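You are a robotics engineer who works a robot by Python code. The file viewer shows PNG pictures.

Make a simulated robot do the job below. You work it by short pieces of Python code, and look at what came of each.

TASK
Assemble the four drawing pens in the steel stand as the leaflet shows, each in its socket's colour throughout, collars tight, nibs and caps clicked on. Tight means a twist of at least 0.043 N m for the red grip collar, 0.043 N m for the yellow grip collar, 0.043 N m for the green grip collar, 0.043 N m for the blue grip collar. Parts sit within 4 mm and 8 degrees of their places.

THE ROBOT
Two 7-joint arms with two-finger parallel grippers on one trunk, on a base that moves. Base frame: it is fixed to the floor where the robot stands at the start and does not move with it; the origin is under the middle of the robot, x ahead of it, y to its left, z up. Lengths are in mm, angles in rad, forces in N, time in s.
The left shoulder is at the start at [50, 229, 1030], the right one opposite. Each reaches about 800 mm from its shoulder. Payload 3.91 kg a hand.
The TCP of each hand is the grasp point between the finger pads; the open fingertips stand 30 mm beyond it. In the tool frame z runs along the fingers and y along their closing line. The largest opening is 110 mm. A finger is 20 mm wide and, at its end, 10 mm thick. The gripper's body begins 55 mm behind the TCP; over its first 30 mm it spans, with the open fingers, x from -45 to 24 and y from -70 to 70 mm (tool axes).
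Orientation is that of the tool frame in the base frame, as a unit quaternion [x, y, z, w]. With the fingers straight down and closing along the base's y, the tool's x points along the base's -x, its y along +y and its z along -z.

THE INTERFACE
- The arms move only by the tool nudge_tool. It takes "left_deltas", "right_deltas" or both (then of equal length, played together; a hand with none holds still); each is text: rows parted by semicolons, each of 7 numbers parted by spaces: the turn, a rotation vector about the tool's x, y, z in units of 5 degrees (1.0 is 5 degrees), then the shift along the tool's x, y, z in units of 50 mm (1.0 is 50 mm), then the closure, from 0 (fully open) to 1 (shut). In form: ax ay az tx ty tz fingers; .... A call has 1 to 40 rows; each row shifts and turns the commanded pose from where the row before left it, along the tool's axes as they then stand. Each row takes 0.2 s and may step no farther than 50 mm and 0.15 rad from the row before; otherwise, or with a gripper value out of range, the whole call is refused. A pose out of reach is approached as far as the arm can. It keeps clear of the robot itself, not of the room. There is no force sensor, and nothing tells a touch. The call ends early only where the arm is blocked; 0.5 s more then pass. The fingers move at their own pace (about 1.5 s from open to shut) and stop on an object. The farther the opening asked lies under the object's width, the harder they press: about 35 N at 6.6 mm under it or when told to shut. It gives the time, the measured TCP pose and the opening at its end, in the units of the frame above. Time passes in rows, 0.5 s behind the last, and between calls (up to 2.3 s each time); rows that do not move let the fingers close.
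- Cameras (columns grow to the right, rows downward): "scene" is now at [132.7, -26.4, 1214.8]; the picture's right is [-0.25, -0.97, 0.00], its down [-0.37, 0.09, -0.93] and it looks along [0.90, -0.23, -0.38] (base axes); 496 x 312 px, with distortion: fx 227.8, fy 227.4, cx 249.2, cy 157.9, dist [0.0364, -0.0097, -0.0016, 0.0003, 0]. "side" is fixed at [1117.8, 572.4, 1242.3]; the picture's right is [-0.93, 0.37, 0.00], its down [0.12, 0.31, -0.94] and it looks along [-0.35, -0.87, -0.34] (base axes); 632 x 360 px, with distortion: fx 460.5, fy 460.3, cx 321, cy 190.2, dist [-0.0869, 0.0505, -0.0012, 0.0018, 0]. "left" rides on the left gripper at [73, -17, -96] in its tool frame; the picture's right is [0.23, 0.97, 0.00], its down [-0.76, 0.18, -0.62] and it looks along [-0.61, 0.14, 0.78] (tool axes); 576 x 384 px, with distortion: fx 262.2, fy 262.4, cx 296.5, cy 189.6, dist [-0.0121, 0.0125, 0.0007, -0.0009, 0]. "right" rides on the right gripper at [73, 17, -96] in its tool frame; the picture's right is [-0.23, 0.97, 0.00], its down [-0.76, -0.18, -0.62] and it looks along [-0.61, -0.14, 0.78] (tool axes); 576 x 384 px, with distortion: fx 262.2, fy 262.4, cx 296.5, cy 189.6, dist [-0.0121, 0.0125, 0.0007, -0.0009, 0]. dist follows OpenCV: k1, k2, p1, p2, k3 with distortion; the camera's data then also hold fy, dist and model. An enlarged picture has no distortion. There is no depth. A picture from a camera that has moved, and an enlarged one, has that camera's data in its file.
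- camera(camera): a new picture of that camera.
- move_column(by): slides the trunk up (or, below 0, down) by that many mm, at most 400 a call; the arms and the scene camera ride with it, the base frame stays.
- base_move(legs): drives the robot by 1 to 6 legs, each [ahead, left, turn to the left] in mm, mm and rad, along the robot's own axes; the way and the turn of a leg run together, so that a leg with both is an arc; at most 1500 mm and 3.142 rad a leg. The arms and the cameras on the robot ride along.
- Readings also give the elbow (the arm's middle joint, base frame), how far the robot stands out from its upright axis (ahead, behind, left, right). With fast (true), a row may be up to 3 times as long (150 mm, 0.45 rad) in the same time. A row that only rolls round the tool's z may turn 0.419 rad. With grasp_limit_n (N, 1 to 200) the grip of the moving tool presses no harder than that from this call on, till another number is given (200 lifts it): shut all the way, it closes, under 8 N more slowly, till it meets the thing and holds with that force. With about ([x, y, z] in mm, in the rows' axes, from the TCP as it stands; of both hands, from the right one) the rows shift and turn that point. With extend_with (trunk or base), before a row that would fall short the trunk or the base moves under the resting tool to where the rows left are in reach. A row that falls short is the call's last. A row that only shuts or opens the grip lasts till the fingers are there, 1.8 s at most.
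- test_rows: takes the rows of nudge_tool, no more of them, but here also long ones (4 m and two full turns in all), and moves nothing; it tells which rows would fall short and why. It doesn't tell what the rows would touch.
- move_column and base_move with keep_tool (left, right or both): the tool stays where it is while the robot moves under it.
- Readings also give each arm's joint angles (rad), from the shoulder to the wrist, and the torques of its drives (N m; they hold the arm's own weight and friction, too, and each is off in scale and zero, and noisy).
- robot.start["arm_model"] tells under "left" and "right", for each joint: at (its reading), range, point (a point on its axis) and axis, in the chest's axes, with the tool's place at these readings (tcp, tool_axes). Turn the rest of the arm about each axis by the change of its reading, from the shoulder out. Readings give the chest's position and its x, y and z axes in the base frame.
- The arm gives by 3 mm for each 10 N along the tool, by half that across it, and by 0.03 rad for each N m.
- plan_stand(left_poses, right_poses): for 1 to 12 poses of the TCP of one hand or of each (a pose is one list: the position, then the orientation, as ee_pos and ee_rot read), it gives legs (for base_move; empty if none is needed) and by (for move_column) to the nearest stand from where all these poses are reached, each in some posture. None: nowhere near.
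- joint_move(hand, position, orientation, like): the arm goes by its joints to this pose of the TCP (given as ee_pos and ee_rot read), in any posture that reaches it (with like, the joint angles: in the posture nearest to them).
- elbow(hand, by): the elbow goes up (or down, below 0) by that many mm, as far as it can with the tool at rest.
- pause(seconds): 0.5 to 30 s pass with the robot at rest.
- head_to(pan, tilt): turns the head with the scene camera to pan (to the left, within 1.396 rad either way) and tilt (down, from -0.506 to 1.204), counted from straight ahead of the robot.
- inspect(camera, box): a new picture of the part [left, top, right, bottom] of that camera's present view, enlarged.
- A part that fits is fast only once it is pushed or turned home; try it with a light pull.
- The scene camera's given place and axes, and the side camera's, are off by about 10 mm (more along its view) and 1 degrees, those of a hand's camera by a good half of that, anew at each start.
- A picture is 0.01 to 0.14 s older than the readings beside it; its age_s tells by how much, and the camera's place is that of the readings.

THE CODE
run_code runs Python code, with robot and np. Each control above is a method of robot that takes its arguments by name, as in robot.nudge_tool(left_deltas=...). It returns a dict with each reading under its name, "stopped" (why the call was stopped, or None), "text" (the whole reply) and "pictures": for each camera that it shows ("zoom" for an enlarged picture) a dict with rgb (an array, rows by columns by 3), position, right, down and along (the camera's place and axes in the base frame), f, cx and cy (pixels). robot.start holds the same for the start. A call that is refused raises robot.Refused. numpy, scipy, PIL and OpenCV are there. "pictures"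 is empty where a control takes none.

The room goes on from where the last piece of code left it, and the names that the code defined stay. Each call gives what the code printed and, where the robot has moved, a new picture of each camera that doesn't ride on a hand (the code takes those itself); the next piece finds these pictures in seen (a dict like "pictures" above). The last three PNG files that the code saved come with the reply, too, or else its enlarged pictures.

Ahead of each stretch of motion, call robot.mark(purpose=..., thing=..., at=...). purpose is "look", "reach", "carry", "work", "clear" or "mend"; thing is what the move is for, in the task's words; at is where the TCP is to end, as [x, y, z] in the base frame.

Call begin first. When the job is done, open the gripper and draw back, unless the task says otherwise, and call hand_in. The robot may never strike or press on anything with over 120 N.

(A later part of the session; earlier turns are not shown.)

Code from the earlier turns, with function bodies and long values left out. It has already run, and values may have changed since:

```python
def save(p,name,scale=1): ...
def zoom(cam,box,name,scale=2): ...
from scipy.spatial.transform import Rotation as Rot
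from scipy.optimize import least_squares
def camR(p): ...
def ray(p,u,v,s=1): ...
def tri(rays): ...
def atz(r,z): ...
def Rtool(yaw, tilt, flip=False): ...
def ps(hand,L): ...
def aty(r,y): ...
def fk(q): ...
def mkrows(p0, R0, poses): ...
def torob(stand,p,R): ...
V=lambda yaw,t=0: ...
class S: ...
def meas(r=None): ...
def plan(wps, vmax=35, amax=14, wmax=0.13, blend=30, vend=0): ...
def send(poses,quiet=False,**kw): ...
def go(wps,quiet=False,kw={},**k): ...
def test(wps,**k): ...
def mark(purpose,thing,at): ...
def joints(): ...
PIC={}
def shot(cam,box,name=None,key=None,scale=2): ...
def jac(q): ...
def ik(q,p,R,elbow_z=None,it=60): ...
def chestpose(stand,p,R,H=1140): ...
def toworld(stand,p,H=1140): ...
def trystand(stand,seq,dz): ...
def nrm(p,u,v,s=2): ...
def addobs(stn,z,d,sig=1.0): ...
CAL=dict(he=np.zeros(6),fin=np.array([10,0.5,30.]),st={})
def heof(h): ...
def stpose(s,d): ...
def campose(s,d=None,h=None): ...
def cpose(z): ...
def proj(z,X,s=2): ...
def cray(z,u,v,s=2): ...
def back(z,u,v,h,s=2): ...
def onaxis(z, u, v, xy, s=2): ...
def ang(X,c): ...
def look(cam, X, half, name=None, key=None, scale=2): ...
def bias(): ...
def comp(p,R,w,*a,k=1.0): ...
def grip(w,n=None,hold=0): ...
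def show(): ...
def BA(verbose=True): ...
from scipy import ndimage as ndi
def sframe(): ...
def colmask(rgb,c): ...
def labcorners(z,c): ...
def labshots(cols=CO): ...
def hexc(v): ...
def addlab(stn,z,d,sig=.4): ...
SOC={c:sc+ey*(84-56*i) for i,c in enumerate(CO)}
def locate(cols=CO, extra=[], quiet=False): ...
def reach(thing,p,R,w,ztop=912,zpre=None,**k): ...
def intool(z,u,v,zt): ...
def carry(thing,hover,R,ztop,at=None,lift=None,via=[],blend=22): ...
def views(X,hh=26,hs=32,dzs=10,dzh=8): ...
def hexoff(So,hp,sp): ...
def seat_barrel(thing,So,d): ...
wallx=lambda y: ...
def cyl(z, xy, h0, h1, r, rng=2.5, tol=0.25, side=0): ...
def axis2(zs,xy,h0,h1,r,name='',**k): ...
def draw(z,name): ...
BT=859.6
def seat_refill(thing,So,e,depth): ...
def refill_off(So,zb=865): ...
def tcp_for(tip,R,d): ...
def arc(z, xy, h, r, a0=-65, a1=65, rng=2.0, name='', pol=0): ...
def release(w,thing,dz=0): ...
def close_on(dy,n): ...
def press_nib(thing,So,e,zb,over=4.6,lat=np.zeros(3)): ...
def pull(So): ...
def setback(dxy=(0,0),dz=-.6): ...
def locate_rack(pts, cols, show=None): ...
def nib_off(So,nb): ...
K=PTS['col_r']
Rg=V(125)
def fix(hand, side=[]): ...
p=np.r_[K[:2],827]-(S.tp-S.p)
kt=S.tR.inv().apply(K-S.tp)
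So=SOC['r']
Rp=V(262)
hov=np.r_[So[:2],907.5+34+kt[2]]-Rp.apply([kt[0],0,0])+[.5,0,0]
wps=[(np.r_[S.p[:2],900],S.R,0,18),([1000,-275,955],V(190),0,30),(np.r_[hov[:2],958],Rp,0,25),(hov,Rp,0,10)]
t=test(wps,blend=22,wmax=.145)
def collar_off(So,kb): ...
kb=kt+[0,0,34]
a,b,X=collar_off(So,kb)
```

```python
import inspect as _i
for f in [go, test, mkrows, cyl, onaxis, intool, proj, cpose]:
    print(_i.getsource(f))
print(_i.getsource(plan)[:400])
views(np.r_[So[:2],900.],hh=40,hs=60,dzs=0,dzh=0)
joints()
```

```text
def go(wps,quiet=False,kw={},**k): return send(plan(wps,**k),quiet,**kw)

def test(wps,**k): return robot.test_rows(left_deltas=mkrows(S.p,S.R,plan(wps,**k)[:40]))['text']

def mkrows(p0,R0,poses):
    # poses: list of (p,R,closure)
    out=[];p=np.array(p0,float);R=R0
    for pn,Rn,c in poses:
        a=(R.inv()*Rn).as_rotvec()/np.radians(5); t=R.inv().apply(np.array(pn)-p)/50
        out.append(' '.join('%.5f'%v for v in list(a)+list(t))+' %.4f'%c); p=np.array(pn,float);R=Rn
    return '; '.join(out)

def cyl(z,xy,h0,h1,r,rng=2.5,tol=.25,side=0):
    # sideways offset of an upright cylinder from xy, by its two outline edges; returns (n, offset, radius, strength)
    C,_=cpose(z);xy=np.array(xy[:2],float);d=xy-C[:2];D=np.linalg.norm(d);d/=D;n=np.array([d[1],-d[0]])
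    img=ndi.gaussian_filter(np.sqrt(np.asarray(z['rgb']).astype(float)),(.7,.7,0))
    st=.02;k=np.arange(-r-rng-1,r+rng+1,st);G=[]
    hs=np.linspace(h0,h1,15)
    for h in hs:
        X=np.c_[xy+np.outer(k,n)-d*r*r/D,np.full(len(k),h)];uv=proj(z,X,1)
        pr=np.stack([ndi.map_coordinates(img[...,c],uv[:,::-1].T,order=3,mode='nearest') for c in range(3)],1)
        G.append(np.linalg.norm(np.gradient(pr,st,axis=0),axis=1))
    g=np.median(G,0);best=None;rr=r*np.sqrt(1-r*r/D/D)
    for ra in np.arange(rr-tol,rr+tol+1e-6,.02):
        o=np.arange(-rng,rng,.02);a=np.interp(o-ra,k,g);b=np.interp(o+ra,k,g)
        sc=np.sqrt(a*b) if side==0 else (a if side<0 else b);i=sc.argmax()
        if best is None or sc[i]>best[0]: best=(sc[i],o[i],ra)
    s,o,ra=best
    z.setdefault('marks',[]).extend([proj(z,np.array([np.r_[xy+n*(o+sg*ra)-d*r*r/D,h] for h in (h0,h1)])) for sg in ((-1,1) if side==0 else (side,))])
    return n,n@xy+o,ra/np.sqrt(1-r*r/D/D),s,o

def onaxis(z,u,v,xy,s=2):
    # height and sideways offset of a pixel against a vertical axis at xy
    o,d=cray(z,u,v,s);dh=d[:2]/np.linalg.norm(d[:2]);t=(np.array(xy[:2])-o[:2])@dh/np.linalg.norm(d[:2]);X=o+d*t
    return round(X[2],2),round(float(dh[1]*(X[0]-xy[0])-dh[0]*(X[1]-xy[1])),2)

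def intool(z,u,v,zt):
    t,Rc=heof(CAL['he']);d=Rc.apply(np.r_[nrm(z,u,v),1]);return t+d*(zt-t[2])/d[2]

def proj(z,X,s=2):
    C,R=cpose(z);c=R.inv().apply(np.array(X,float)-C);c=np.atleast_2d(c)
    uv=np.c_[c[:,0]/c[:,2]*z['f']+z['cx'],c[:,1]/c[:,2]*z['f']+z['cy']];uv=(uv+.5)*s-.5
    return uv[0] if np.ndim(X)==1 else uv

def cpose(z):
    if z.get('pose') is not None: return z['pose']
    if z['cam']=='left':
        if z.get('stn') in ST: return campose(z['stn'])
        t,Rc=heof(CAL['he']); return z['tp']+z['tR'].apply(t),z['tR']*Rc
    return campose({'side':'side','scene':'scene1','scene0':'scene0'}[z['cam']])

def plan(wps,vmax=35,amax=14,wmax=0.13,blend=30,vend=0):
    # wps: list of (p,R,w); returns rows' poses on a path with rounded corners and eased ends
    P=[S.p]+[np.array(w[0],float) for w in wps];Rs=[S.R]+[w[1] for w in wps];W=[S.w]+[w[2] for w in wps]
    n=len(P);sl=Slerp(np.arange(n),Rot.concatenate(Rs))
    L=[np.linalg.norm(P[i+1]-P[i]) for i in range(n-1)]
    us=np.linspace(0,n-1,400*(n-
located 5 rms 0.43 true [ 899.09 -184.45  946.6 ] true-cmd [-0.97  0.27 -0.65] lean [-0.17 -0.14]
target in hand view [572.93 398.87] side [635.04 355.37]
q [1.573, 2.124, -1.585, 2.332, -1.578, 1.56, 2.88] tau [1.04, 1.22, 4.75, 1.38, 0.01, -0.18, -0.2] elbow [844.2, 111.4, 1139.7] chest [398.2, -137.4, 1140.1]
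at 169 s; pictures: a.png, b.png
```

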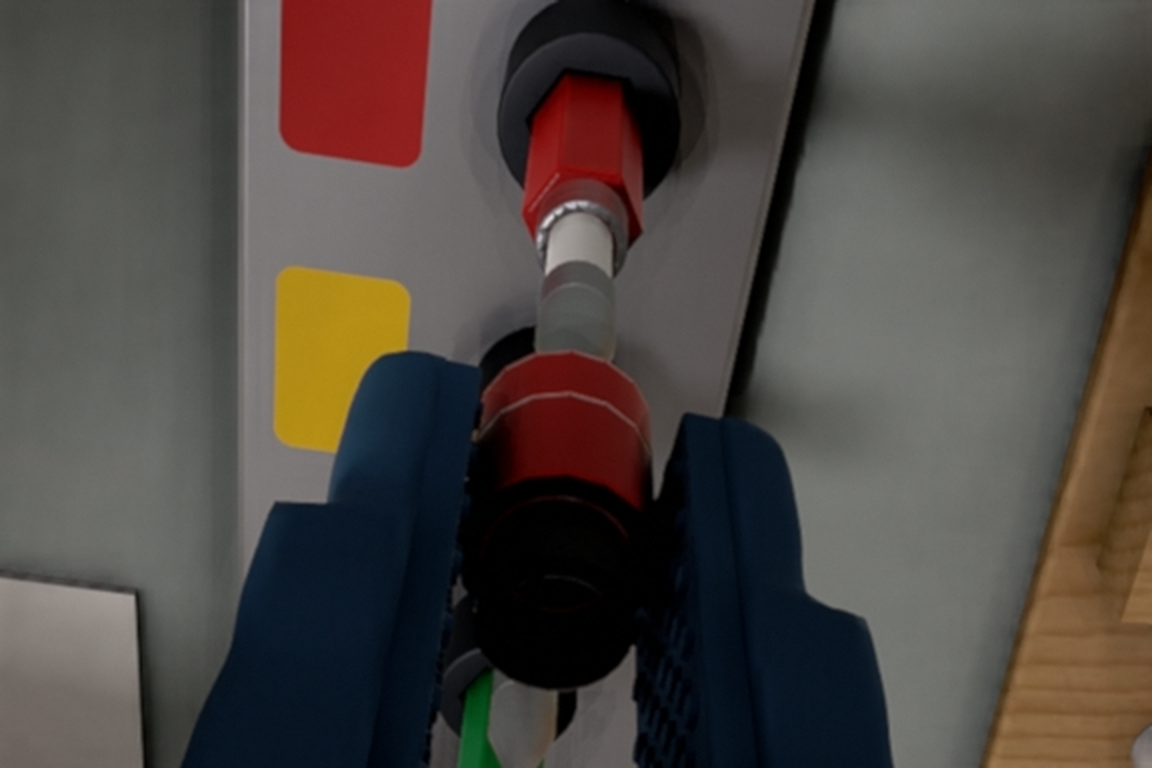

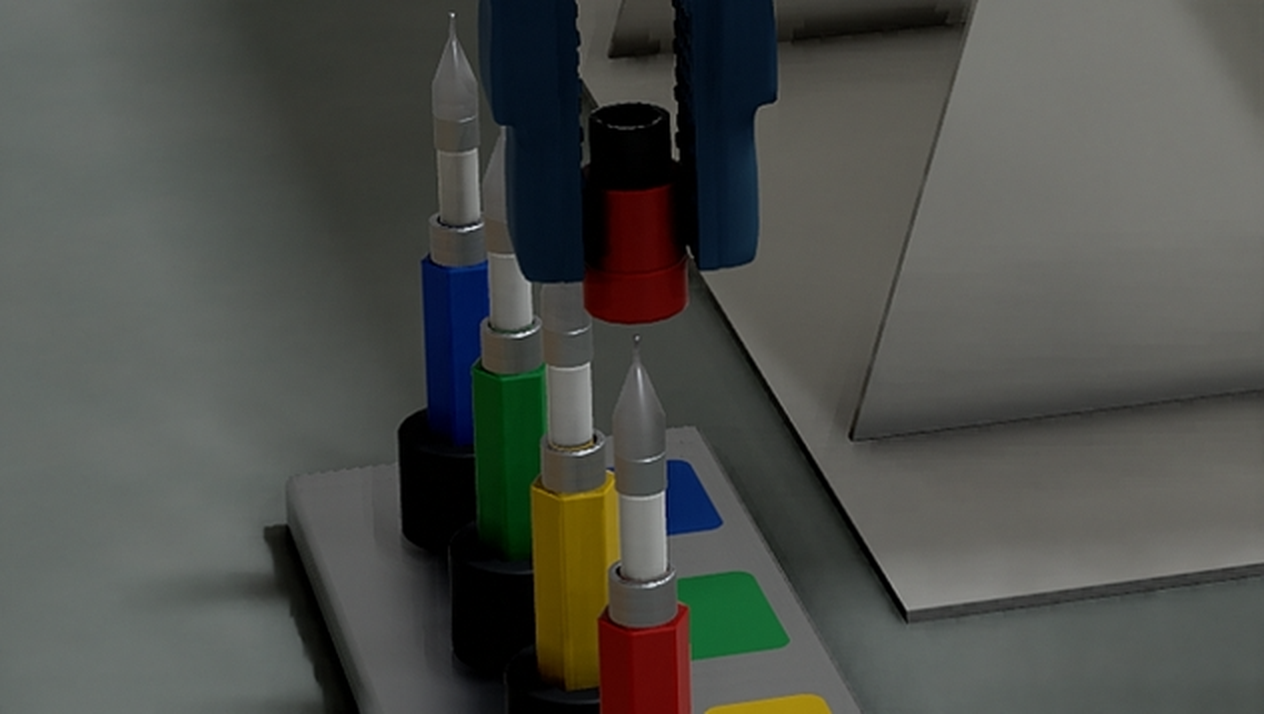

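```python
mark('carry','red grip collar',[So[0],So[1],899.4])
p=S.p+[.75,.2,0]
go([(p+[0,0,-4],S.R,0,8),(p+[0,0,-44],S.R,0,9)],amax=5,blend=2)
views(np.r_[So[:2],865.],hh=26,hs=32,dzs=8,dzh=0)
a,b,X=collar_off(So,kb)
joints()
```

```text
t170.5 cmd [ 900.8  -184.52  903.25] meas-cmd [-1.1   0.92  0.15] rot(deg) [-0.24  0.1  -0.03] open 17.5 rows 7
located 5 rms 0.30 true [ 900.02 -184.48  902.78] true-cmd [-0.78  0.04 -0.47] lean [-0.09 -0.23]
target in hand view [572.17 377.42] side [636.42 400.42]
collar bottom by tool [  0.4    0.07 863.03]
neck foot arc-ref [-0.06  0.26] edge 23.3
collar rim arc-ref [-0.12 -0.67] edge 12.4
neck laterals hand/side 1.8200000000000038 -0.1399999999999979 collar lateral side 0.060000000000002274 rim-neck [ 0.33 -0.86] side lateral of that -0.5535751644769541 seen 0.20000000000000018
q [1.525, 2.107, -1.717, 2.314, -1.677, 1.414, 2.894] tau [1.04, 0.89, 4.63, 1.62, 0.0, -0.16, -0.13] elbow [849.2, 112.8, 1142.0] chest [398.6, -138.4, 1138.1]
at 171 s; pictures: scene, side, a.png, b.png, c.png
```

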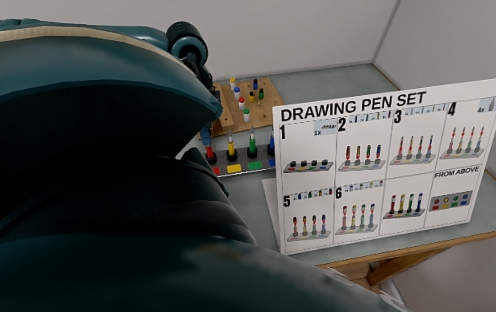

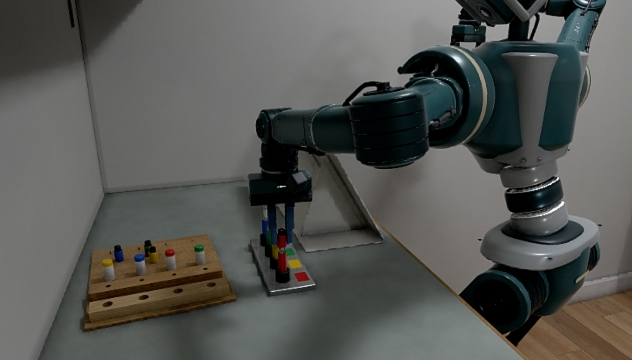

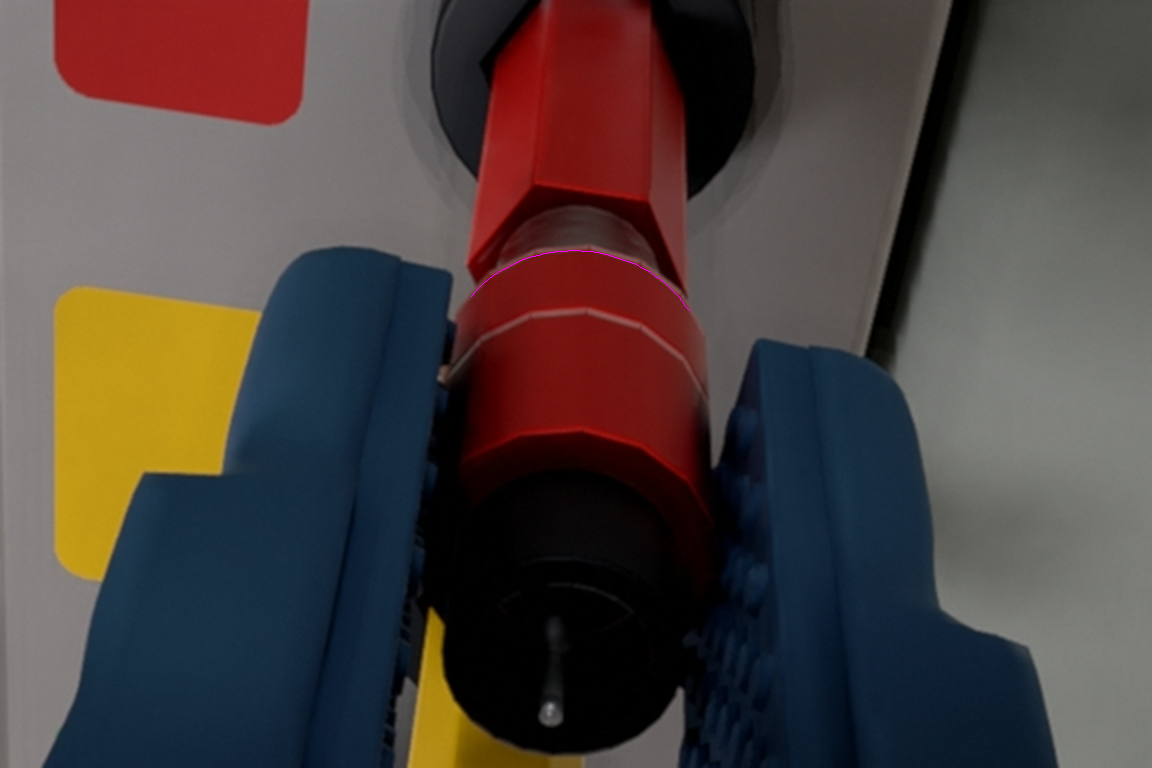

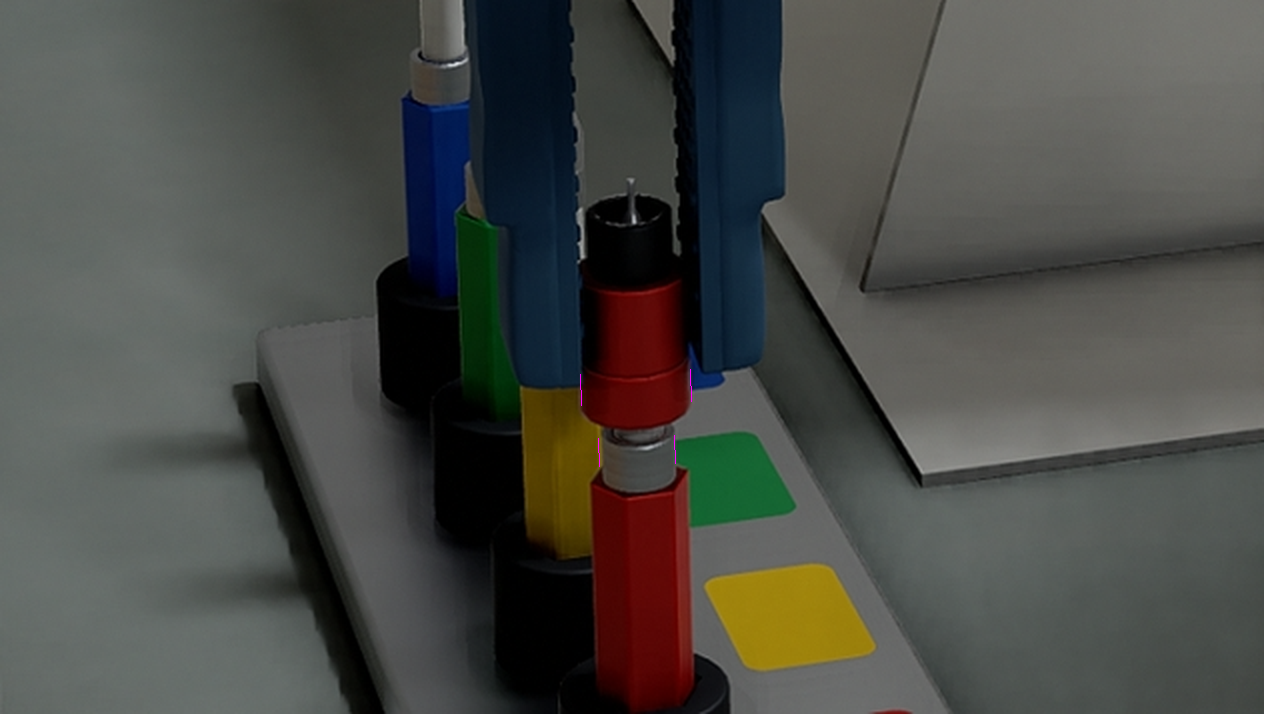

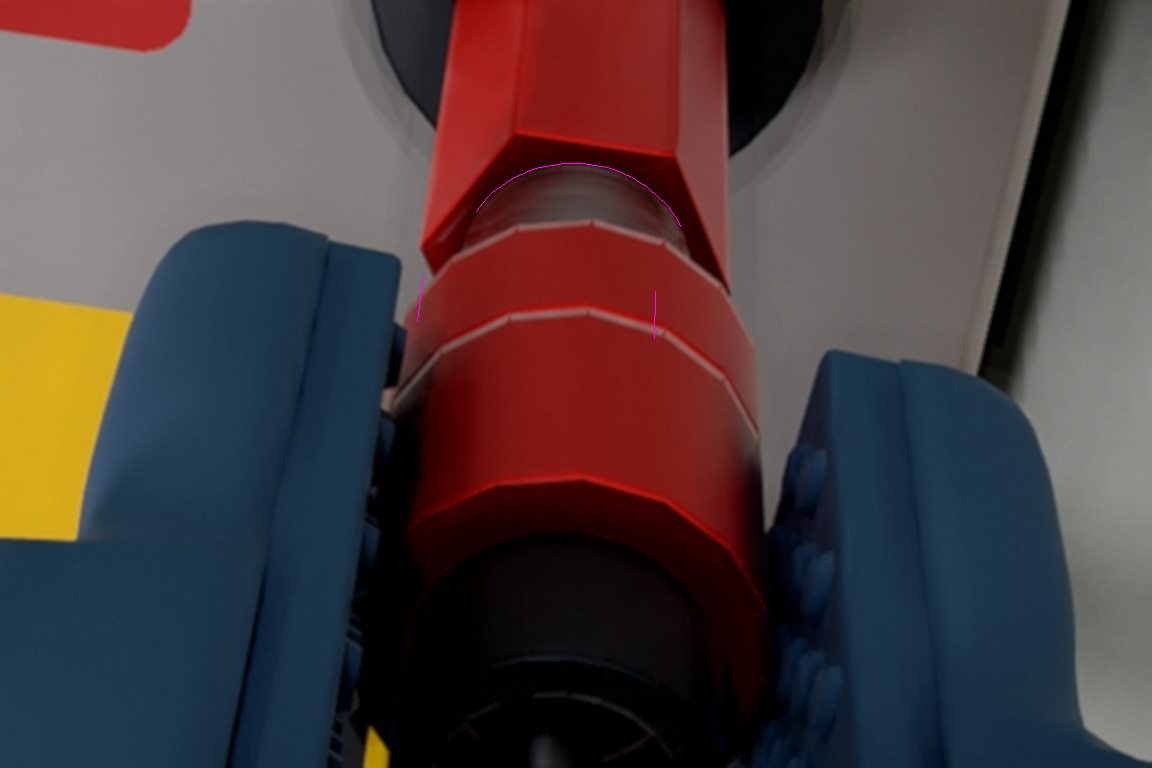

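```python
def hedge(z,xy,r,h0,h1,a0=-40,a1=40,top=3):
    # heights at which a level circle of radius r (its part facing the camera) shows an edge
    C,_=cpose(z);xy=np.array(xy[:2],float);d=C[:2]-xy;b=np.arctan2(d[1],d[0]);A=b+np.radians(np.linspace(a0,a1,21))
    U=np.c_[np.cos(A),np.sin(A)];img=ndi.gaussian_filter(np.sqrt(np.asarray(z['rgb']).astype(float)),(.7,.7,0))
    hs=np.arange(h0,h1,.04);P=[]
    for h in hs:
        uv=proj(z,np.c_[xy+U*r,np.full(len(U),h)],1)
        P.append(np.stack([ndi.map_coordinates(img[...,k],uv[:,::-1].T,order=3,mode='nearest') for k in range(3)],1).mean(0))
    g=np.linalg.norm(np.gradient(np.array(P),.04,axis=0),axis=1)
    pk=[i for i in range(1,len(g)-1) if g[i]>g[i-1] and g[i]>=g[i+1]];pk=sorted(pk,key=lambda i:-g[i])[:top]
    return sorted([(round(float(hs[i]),2),round(float(g[i]),1)) for i in pk])
zs=look('side',np.r_[So[:2],865],10,'a.png')
print('collar r9',hedge(zs,So,8.9,858,892,top=6))
print('neck r6',hedge(zs,So,6,848,862,top=4))
zh=look('left',np.r_[So[:2],865],16);zh['pose']=S.cam
print('hand collar r9',hedge(zh,S.tp+S.tR.apply(kb),8.9,858,892,top=6))
print('hand neck r6',hedge(zh,So,6,848,856,top=2))
```

```text
collar r9 [(861.36, 7.8), (864.28, 10.9), (872.56, 4.7), (873.2, 7.2), (887.48, 5.7), (888.16, 9.5)]
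neck r6 [(850.96, 8.2), (851.64, 14.4), (859.08, 5.1), (859.84, 12.0)]
hand collar r9 [(863.6, 7.4), (864.4, 7.3), (872.44, 11.3), (873.28, 9.0), (887.56, 14.2), (891.68, 3.5)]
hand neck r6 [(848.72, 5.0), (851.12, 10.6)]
at 171 s; pictures: a.png
```

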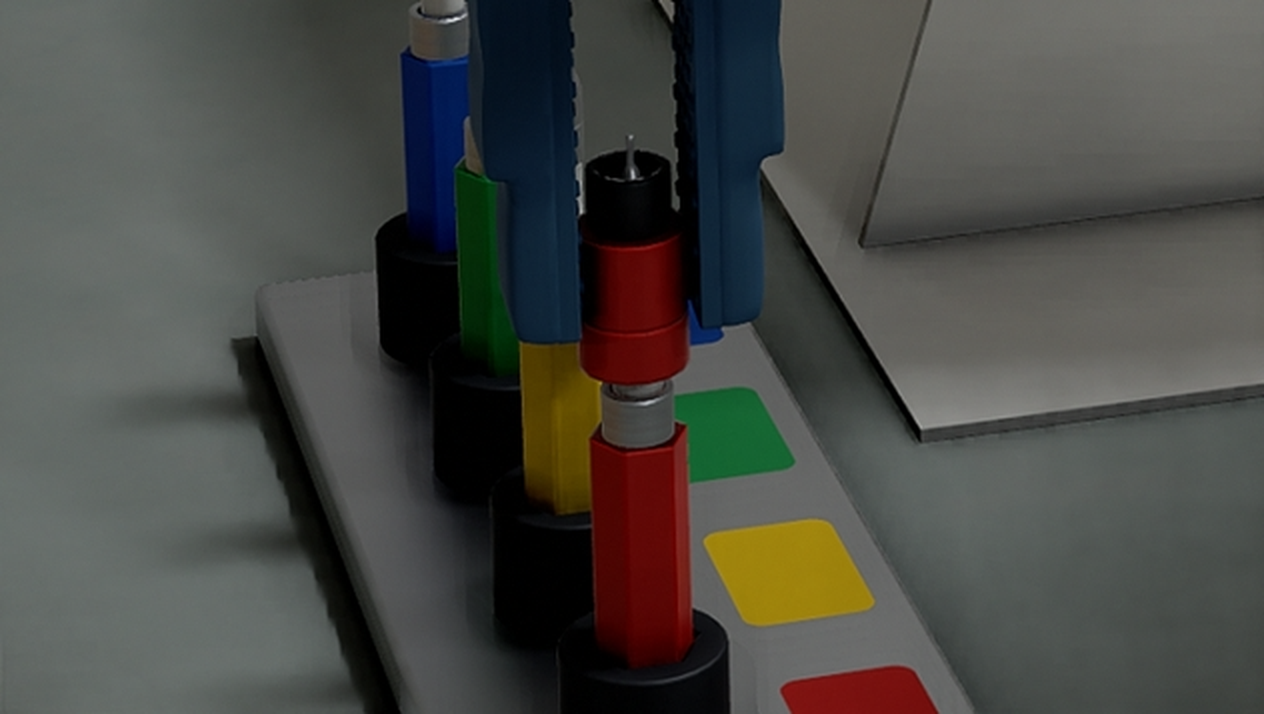

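```python
kb=kb-[0,0,1.15];kt=kt-[0,0,1.15]
def colz(name='b.png',hand=True):
    locate()
    zs=look('side',np.r_[So[:2],868],10,name);S.s=zs
    print('collar edges',hedge(zs,So,8.9,849,890,top=7),' tool says bottom %.2f'%(S.tp+S.tR.apply(kb))[2])
    if hand:
        S.h=look('left',S.tp+S.tR.apply(kb)+[0,0,6],16,'a.png');S.h['pose']=S.cam
mark('work','red grip collar',[So[0],So[1],892.5])
go([(S.p+[-.2,.1,-10.3],S.R,0,4)],amax=3)
colz();joints()
```

```text
t171.5 cmd [ 900.6  -184.42  892.95] meas-cmd [-1.2   0.52 -0.15] rot(deg) [-0.24  0.1  -0.03] open 17.5 rows 4
located 5 rms 0.28 true [ 900.23 -184.74  893.18] true-cmd [-0.38 -0.32  0.22] lean [-0.09 -0.24]
collar edges [(852.56, 8.1), (853.32, 7.5), (854.84, 5.9), (863.08, 4.7), (863.8, 6.0), (878.04, 5.4), (878.76, 9.3)]  tool says bottom 854.57
q [1.513, 2.098, -1.747, 2.307, -1.7, 1.381, 2.897] tau [0.76, 0.92, 4.02, 1.45, -0.05, -0.26, -0.09] elbow [848.5, 107.1, 1142.7] chest [398.5, -138.4, 1138.2]
at 172 s; pictures: scene, side, b.png, a.png
```

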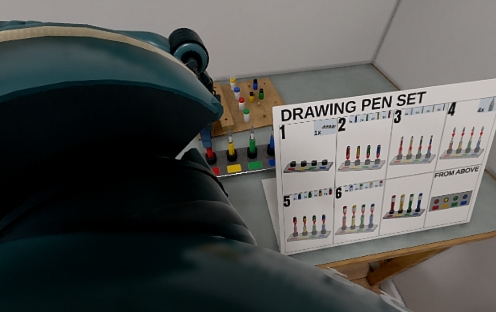

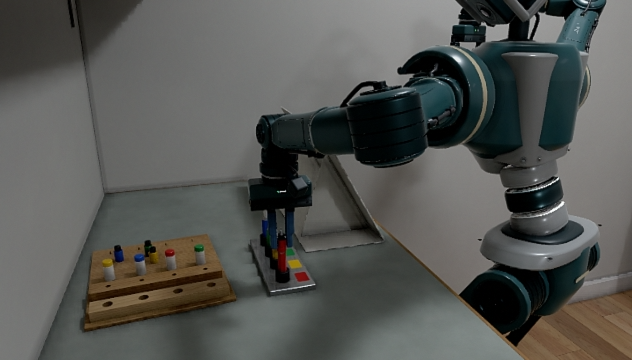

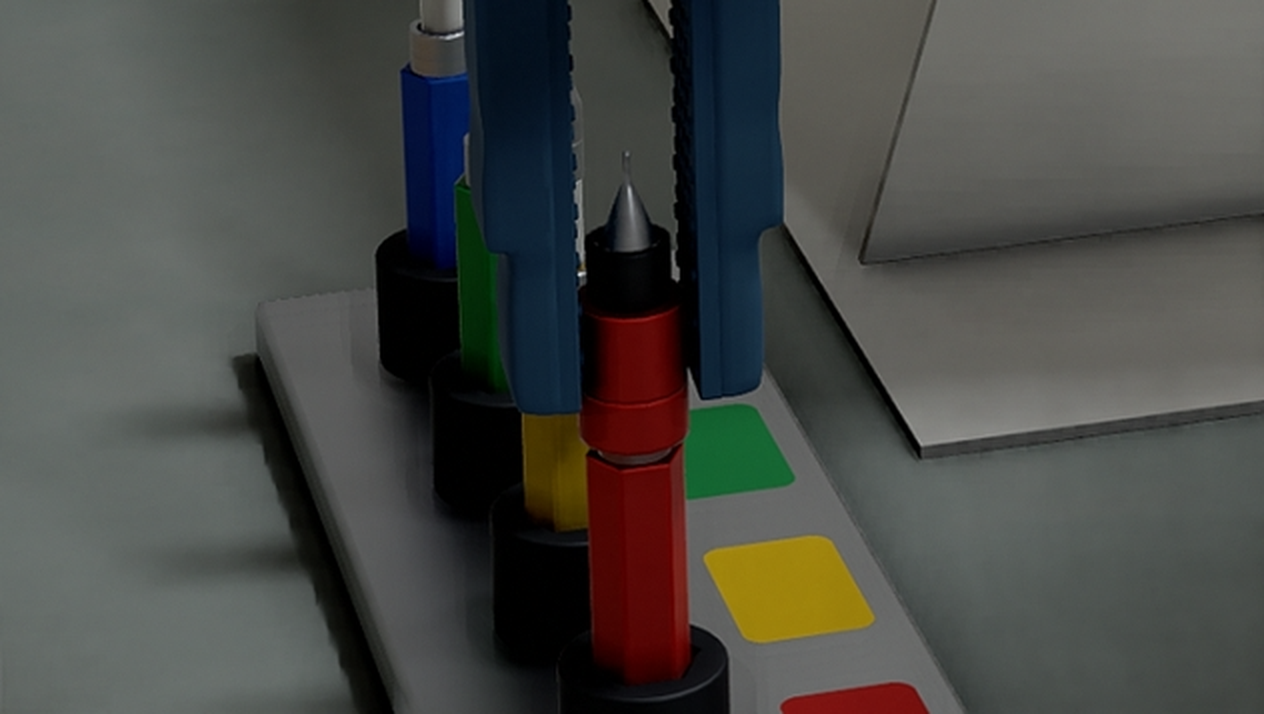

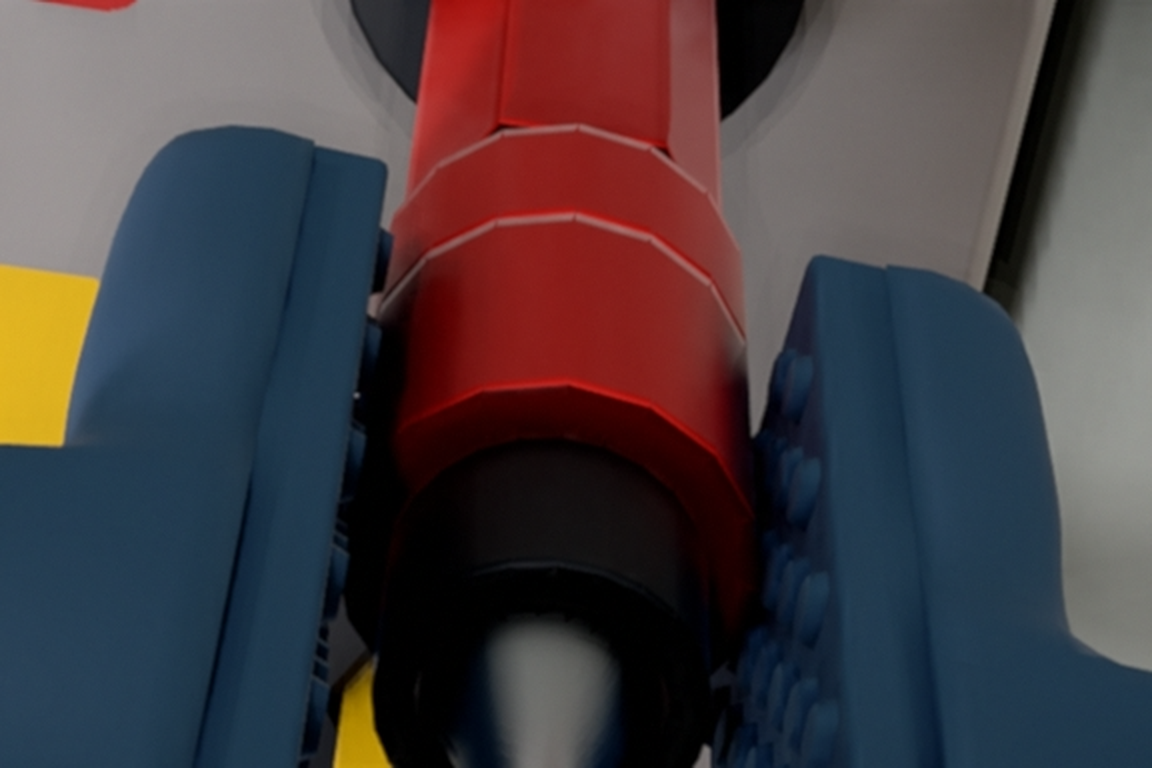

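```python
def taus(n=12):
    T=[]
    for i in range(n):
        r=robot.inspect(camera='side',box=[270.,230.,330.,290.])
        if 'left_joint torques' not in r: return 'no torques in pictures'
        T.append(r['left_joint torques'])
    T=np.array(T);return T.mean(0).round(3),T.std(0).round(3)
print(taus(6))
def screw(deg,dz,dxy=(0,0),off=None,c=1,kw={},w=.147):
    off=np.r_[kt[:2],0] if off is None else np.r_[off,0]
    ax=S.p+S.R.apply(off);tot=np.radians(abs(deg))
    n=int(np.ceil(tot/w))+1;st=np.ones(n);st[0]=st[-1]=.5;u=np.cumsum(st)/st.sum()
    ps=[]
    for k,t in enumerate(u):
        R=Rot.from_rotvec([0,0,-np.radians(deg)*t])*S.R
        ps.append((ax+np.r_[np.array(dxy)*min(1,(k+1)/3),dz*t]-R.apply(off),R,c))
    t=robot.test_rows(left_deltas=mkrows(S.p,S.R,ps[:40]))['text']
    if 'every row' not in t: print(t); raise RuntimeError('reach')
    return send(ps,**kw)
mark('work','red grip collar',[So[0],So[1],891.5])
screw(170,-1.3,dxy=(-.4,.2))
colz();joints();print(taus(6))
```

```text
no torques in pictures
t176.3 cmd [ 900.22 -183.66  891.65] meas-cmd [-1.22 -0.74  0.55] rot(deg) [-0.16 -0.16 -0.22] open 17.5 rows 22
located 8 rms 0.62 true [ 899.21 -184.17  892.73] true-cmd [-1.01 -0.5   1.08] lean [ 0.14 -0.17]
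collar edges [(851.84, 4.2), (852.6, 8.6), (853.36, 5.1), (862.76, 5.3), (863.44, 7.6), (877.76, 6.5), (878.44, 10.5)]  tool says bottom 854.13
q [1.393, 2.089, -1.677, 2.311, -1.686, 1.316, -0.059] tau [0.38, 1.8, 3.22, 1.7, 0.04, -0.38, -0.19] elbow [853.8, 103.2, 1161.4] chest [398.2, -138.3, 1138.2]
no torques in pictures
at 176 s; pictures: scene, side, b.png, a.png
```

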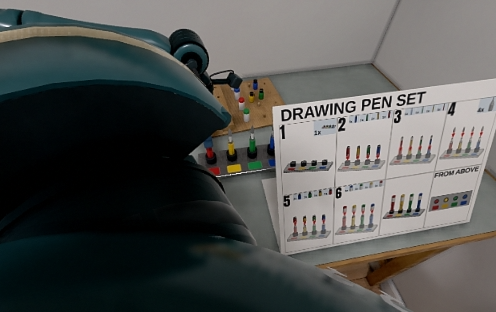

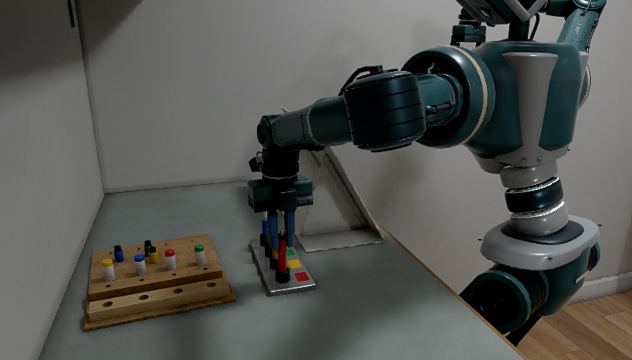

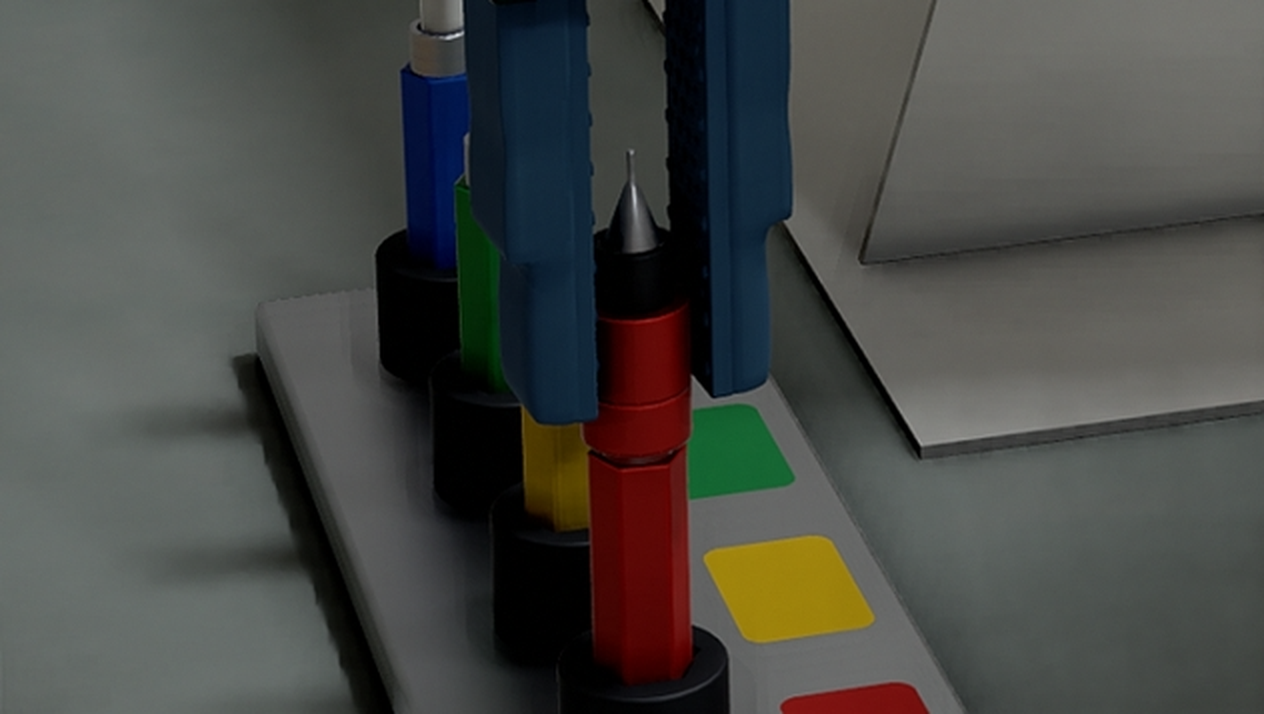

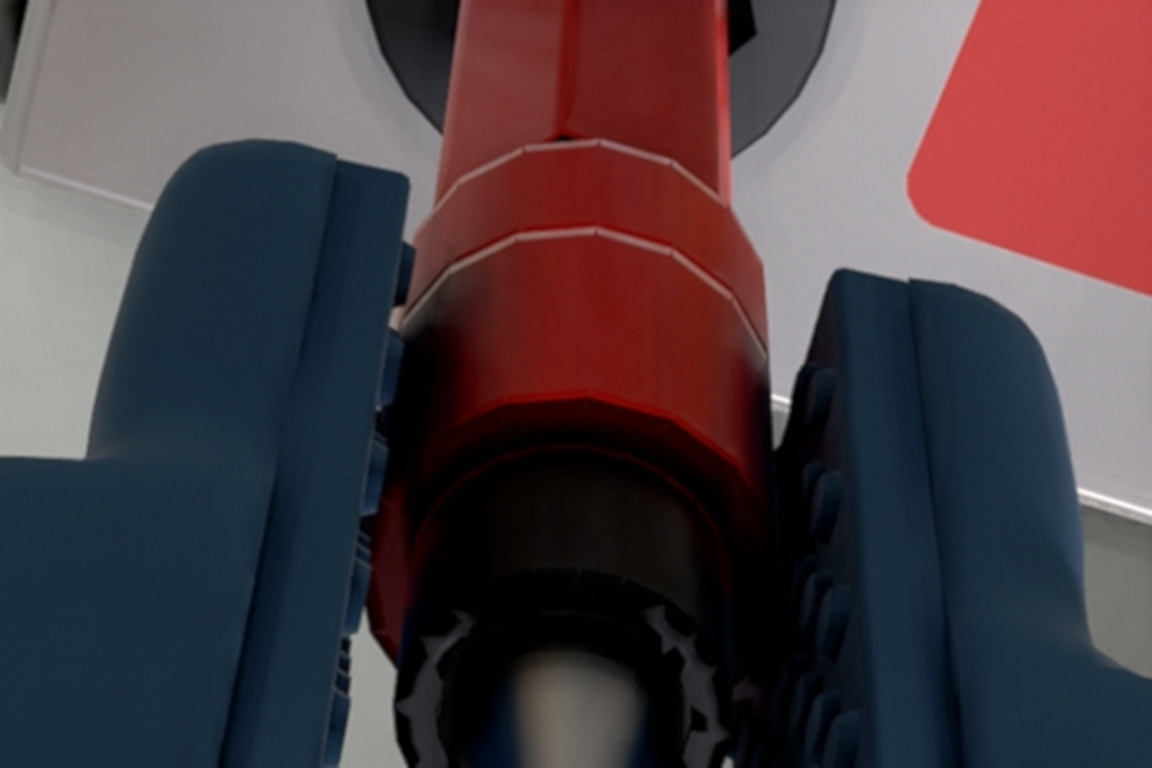

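```python
screw(163,-.2,dxy=(.2,-.2))
colz();joints()
```

```text
t180.9 cmd [ 900.53 -184.4   891.45] meas-cmd [-1.53 -0.1   0.25] rot(deg) [ 0.    0.   -0.36] open 17.5 rows 21
located 16 rms 0.35 true [ 899.55 -184.53  892.02] true-cmd [-0.98 -0.13  0.56] lean [-0.01  0.04]
collar edges [(851.72, 4.1), (852.48, 8.1), (853.56, 5.1), (862.76, 6.1), (877.72, 5.6), (878.84, 4.3), (889.32, 5.2)]  tool says bottom 853.41
q [1.292, 2.082, -1.618, 2.307, -1.665, 1.265, -2.902] tau [0.7, 3.25, 3.88, 1.54, 0.07, -0.16, -0.15] elbow [855.7, 98.3, 1174.7] chest [397.6, -137.6, 1138.8]
at 181 s; pictures: scene, side, b.png, a.png
```

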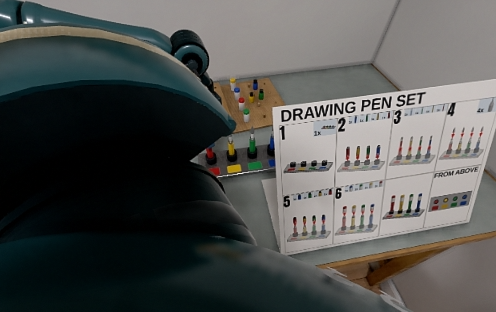

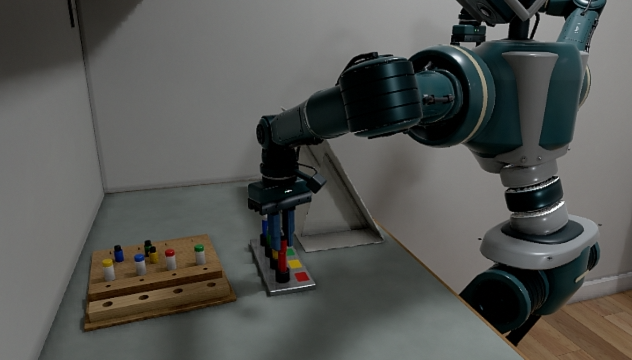

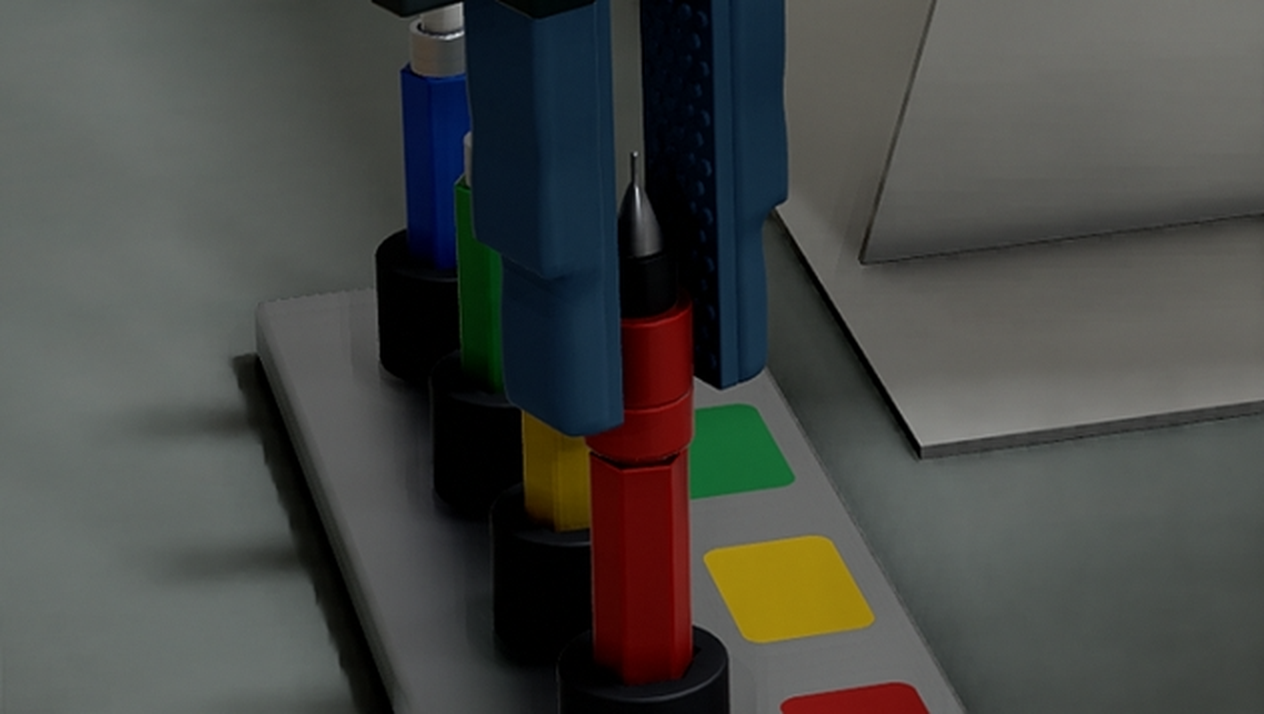

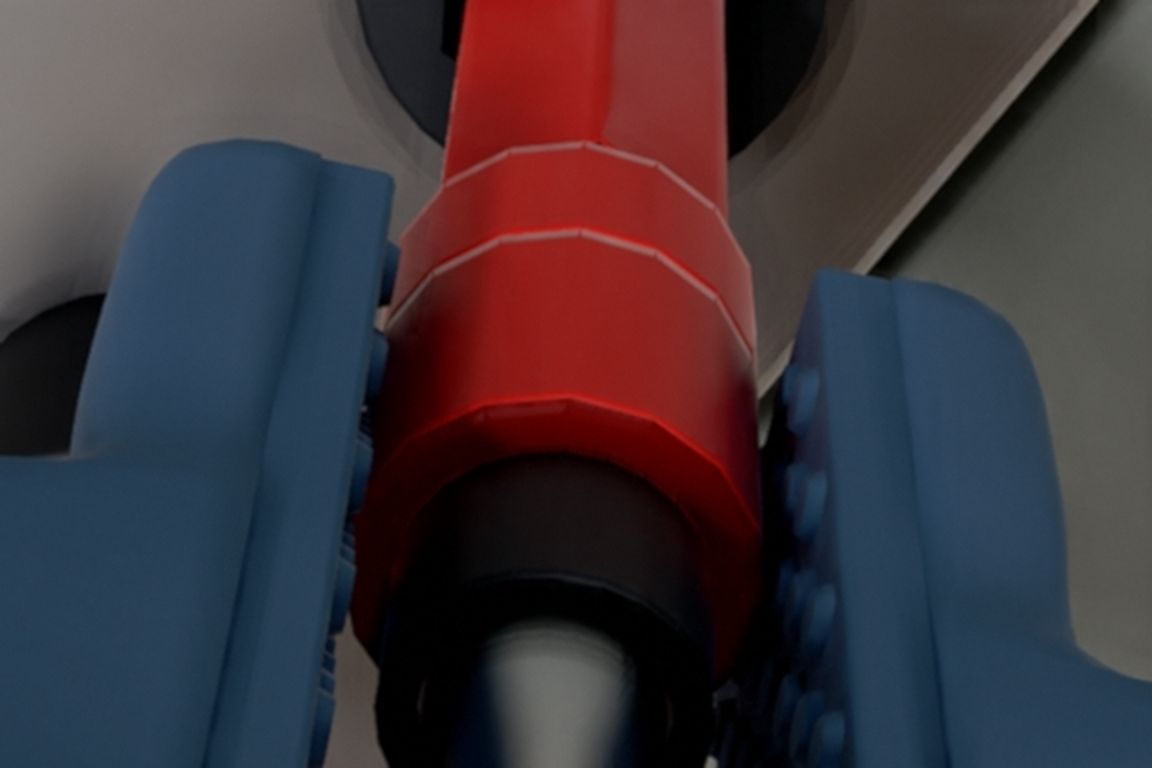

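```python
def rewind(deg,w=26,dz=0,n_=10):
    # open, roll back in free air, close again
    tot=np.radians(deg);n=int(np.ceil(tot/.41))+1;st=np.ones(n);st[0]=st[-1]=.5;u=np.cumsum(st)/st.sum()
    R0=S.R;p=S.p+[0,0,dz]
    ps=[(S.p,R0,1-w/110)]+([(p,R0,1-w/110)] if dz else [])+[(p,Rot.from_rotvec([0,0,tot*t])*R0,1-w/110) for t in u]
    ps+=[(p,ps[-1][1],1-w/110),(p,ps[-1][1],1)]
    return send(ps,grasp_limit_n=n_)
mark('work','red grip collar',[So[0],So[1],891])
rewind(333,dz=1.0)
colz();joints()
```

```text
t186.1 cmd [ 900.53 -184.4   892.45] meas-cmd [-0.23 -1.7  -2.15] rot(deg) [-0.08  0.09 -0.03] open 17.4 rows 20
located 5 rms 0.26 true [ 900.01 -185.14  891.46] true-cmd [-0.52 -0.74 -0.99] lean [-0.09 -0.07]
collar edges [(852.64, 8.8), (853.76, 6.0), (862.32, 5.0), (863.0, 7.3), (877.28, 6.2), (878.0, 10.6), (889.56, 9.4)]  tool says bottom 852.86
q [1.527, 2.094, -1.775, 2.306, -1.717, 1.374, 2.902] tau [1.4, 1.3, 4.61, 1.78, 0.08, -0.13, -0.17] elbow [851.7, 107.6, 1140.1] chest [398.4, -138.7, 1139.7]
at 186 s; pictures: scene, side, b.png, a.png
```

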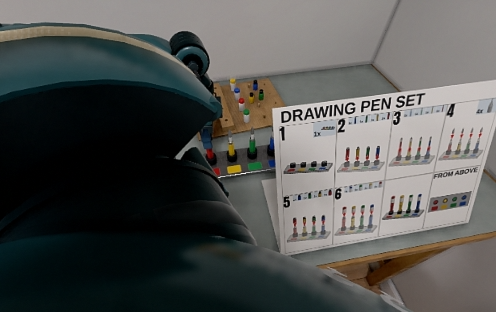

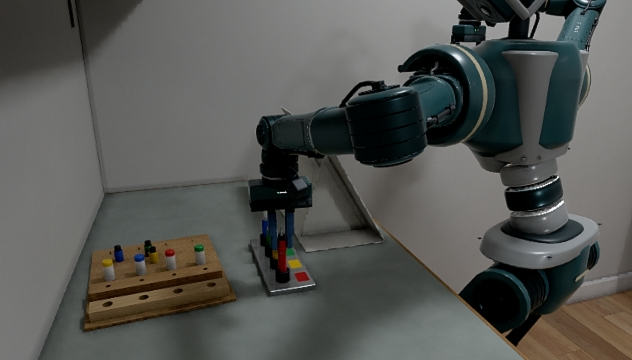

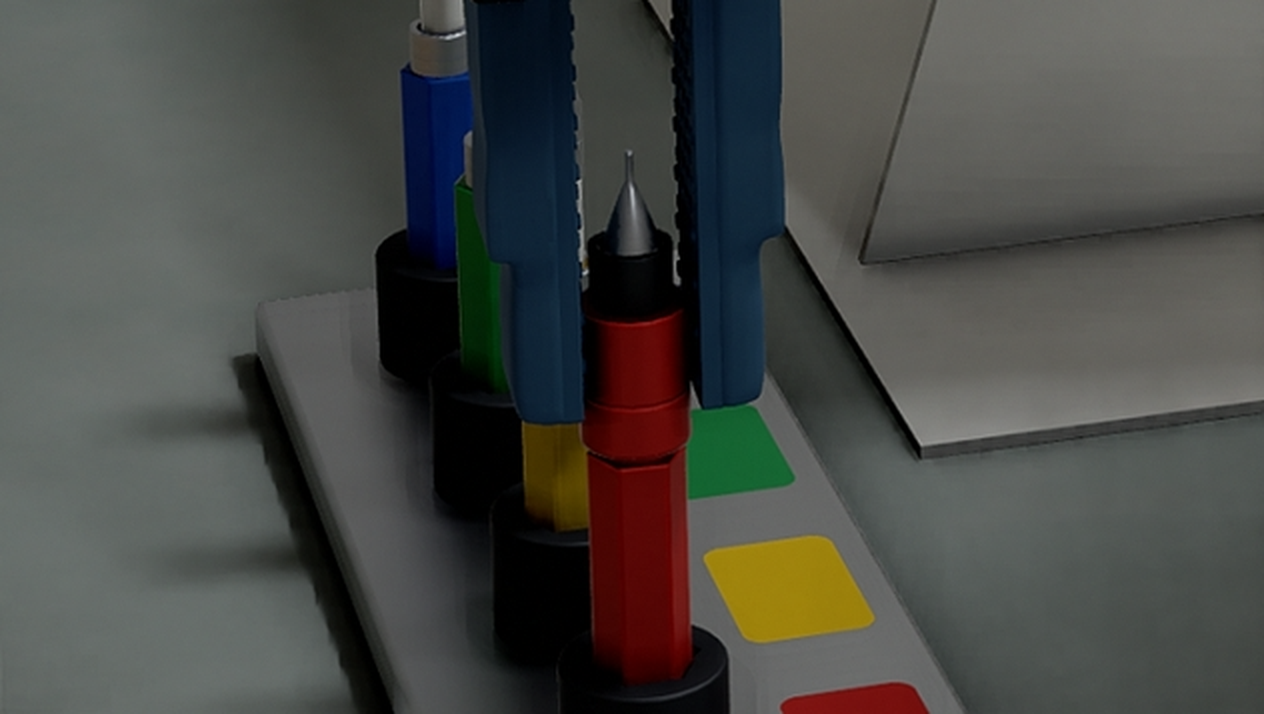

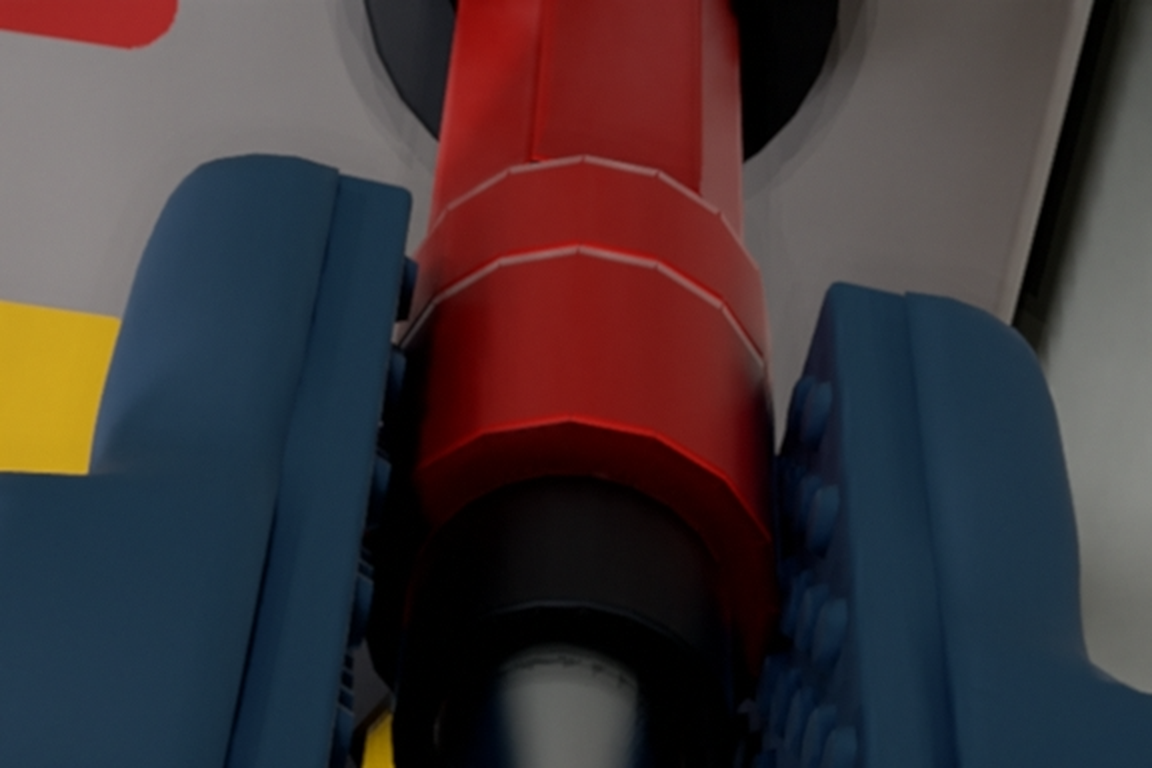

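```python
screw(166,-.5,dxy=(-.3,.3),off=(.1,0))
colz('c.png',hand=False);joints()
screw(167,-.4,dxy=(0,-.2),off=(.1,0))
colz();joints()
```

```text
t190.7 cmd [ 900.24 -183.91  891.95] meas-cmd [-1.34  0.51 -0.65] rot(deg) [ 0.16  0.01 -0.41] open 17.4 rows 21
located 5 rms 0.88 true [ 899.21 -184.01  891.79] true-cmd [-1.03 -0.1  -0.16] lean [-0.02  0.14]
collar edges [(853.32, 8.7), (854.08, 5.5), (862.56, 4.7), (863.28, 6.7), (877.6, 5.3), (878.28, 9.7), (889.88, 7.1)]  tool says bottom 853.19
q [1.398, 2.086, -1.684, 2.309, -1.686, 1.323, 0.009] tau [1.24, 2.83, 4.96, 1.9, 0.08, -0.3, -0.18] elbow [851.7, 100.4, 1160.9] chest [397.5, -136.8, 1137.6]
t195.3 cmd [ 900.28 -184.3   891.55] meas-cmd [-1.18  0.6  -0.45] rot(deg) [-0.03  0.16 -0.2 ] open 17.4 rows 21
located 16 rms 0.48 true [ 900.07 -184.76  891.53] true-cmd [-0.21 -0.46 -0.02] lean [-0.13  0.06]
collar edges [(852.72, 4.1), (853.36, 6.5), (862.24, 3.9), (862.92, 5.9), (877.16, 4.1), (877.88, 6.4), (889.48, 5.8)]  tool says bottom 852.93
q [1.314, 2.079, -1.644, 2.304, -1.679, 1.265, -2.899] tau [1.31, 3.27, 4.47, 1.56, 0.08, -0.1, -0.19] elbow [856.7, 95.9, 1174.6] chest [396.6, -138.5, 1141.4]
at 195 s; pictures: scene, side, c.png, b.png, a.png
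```

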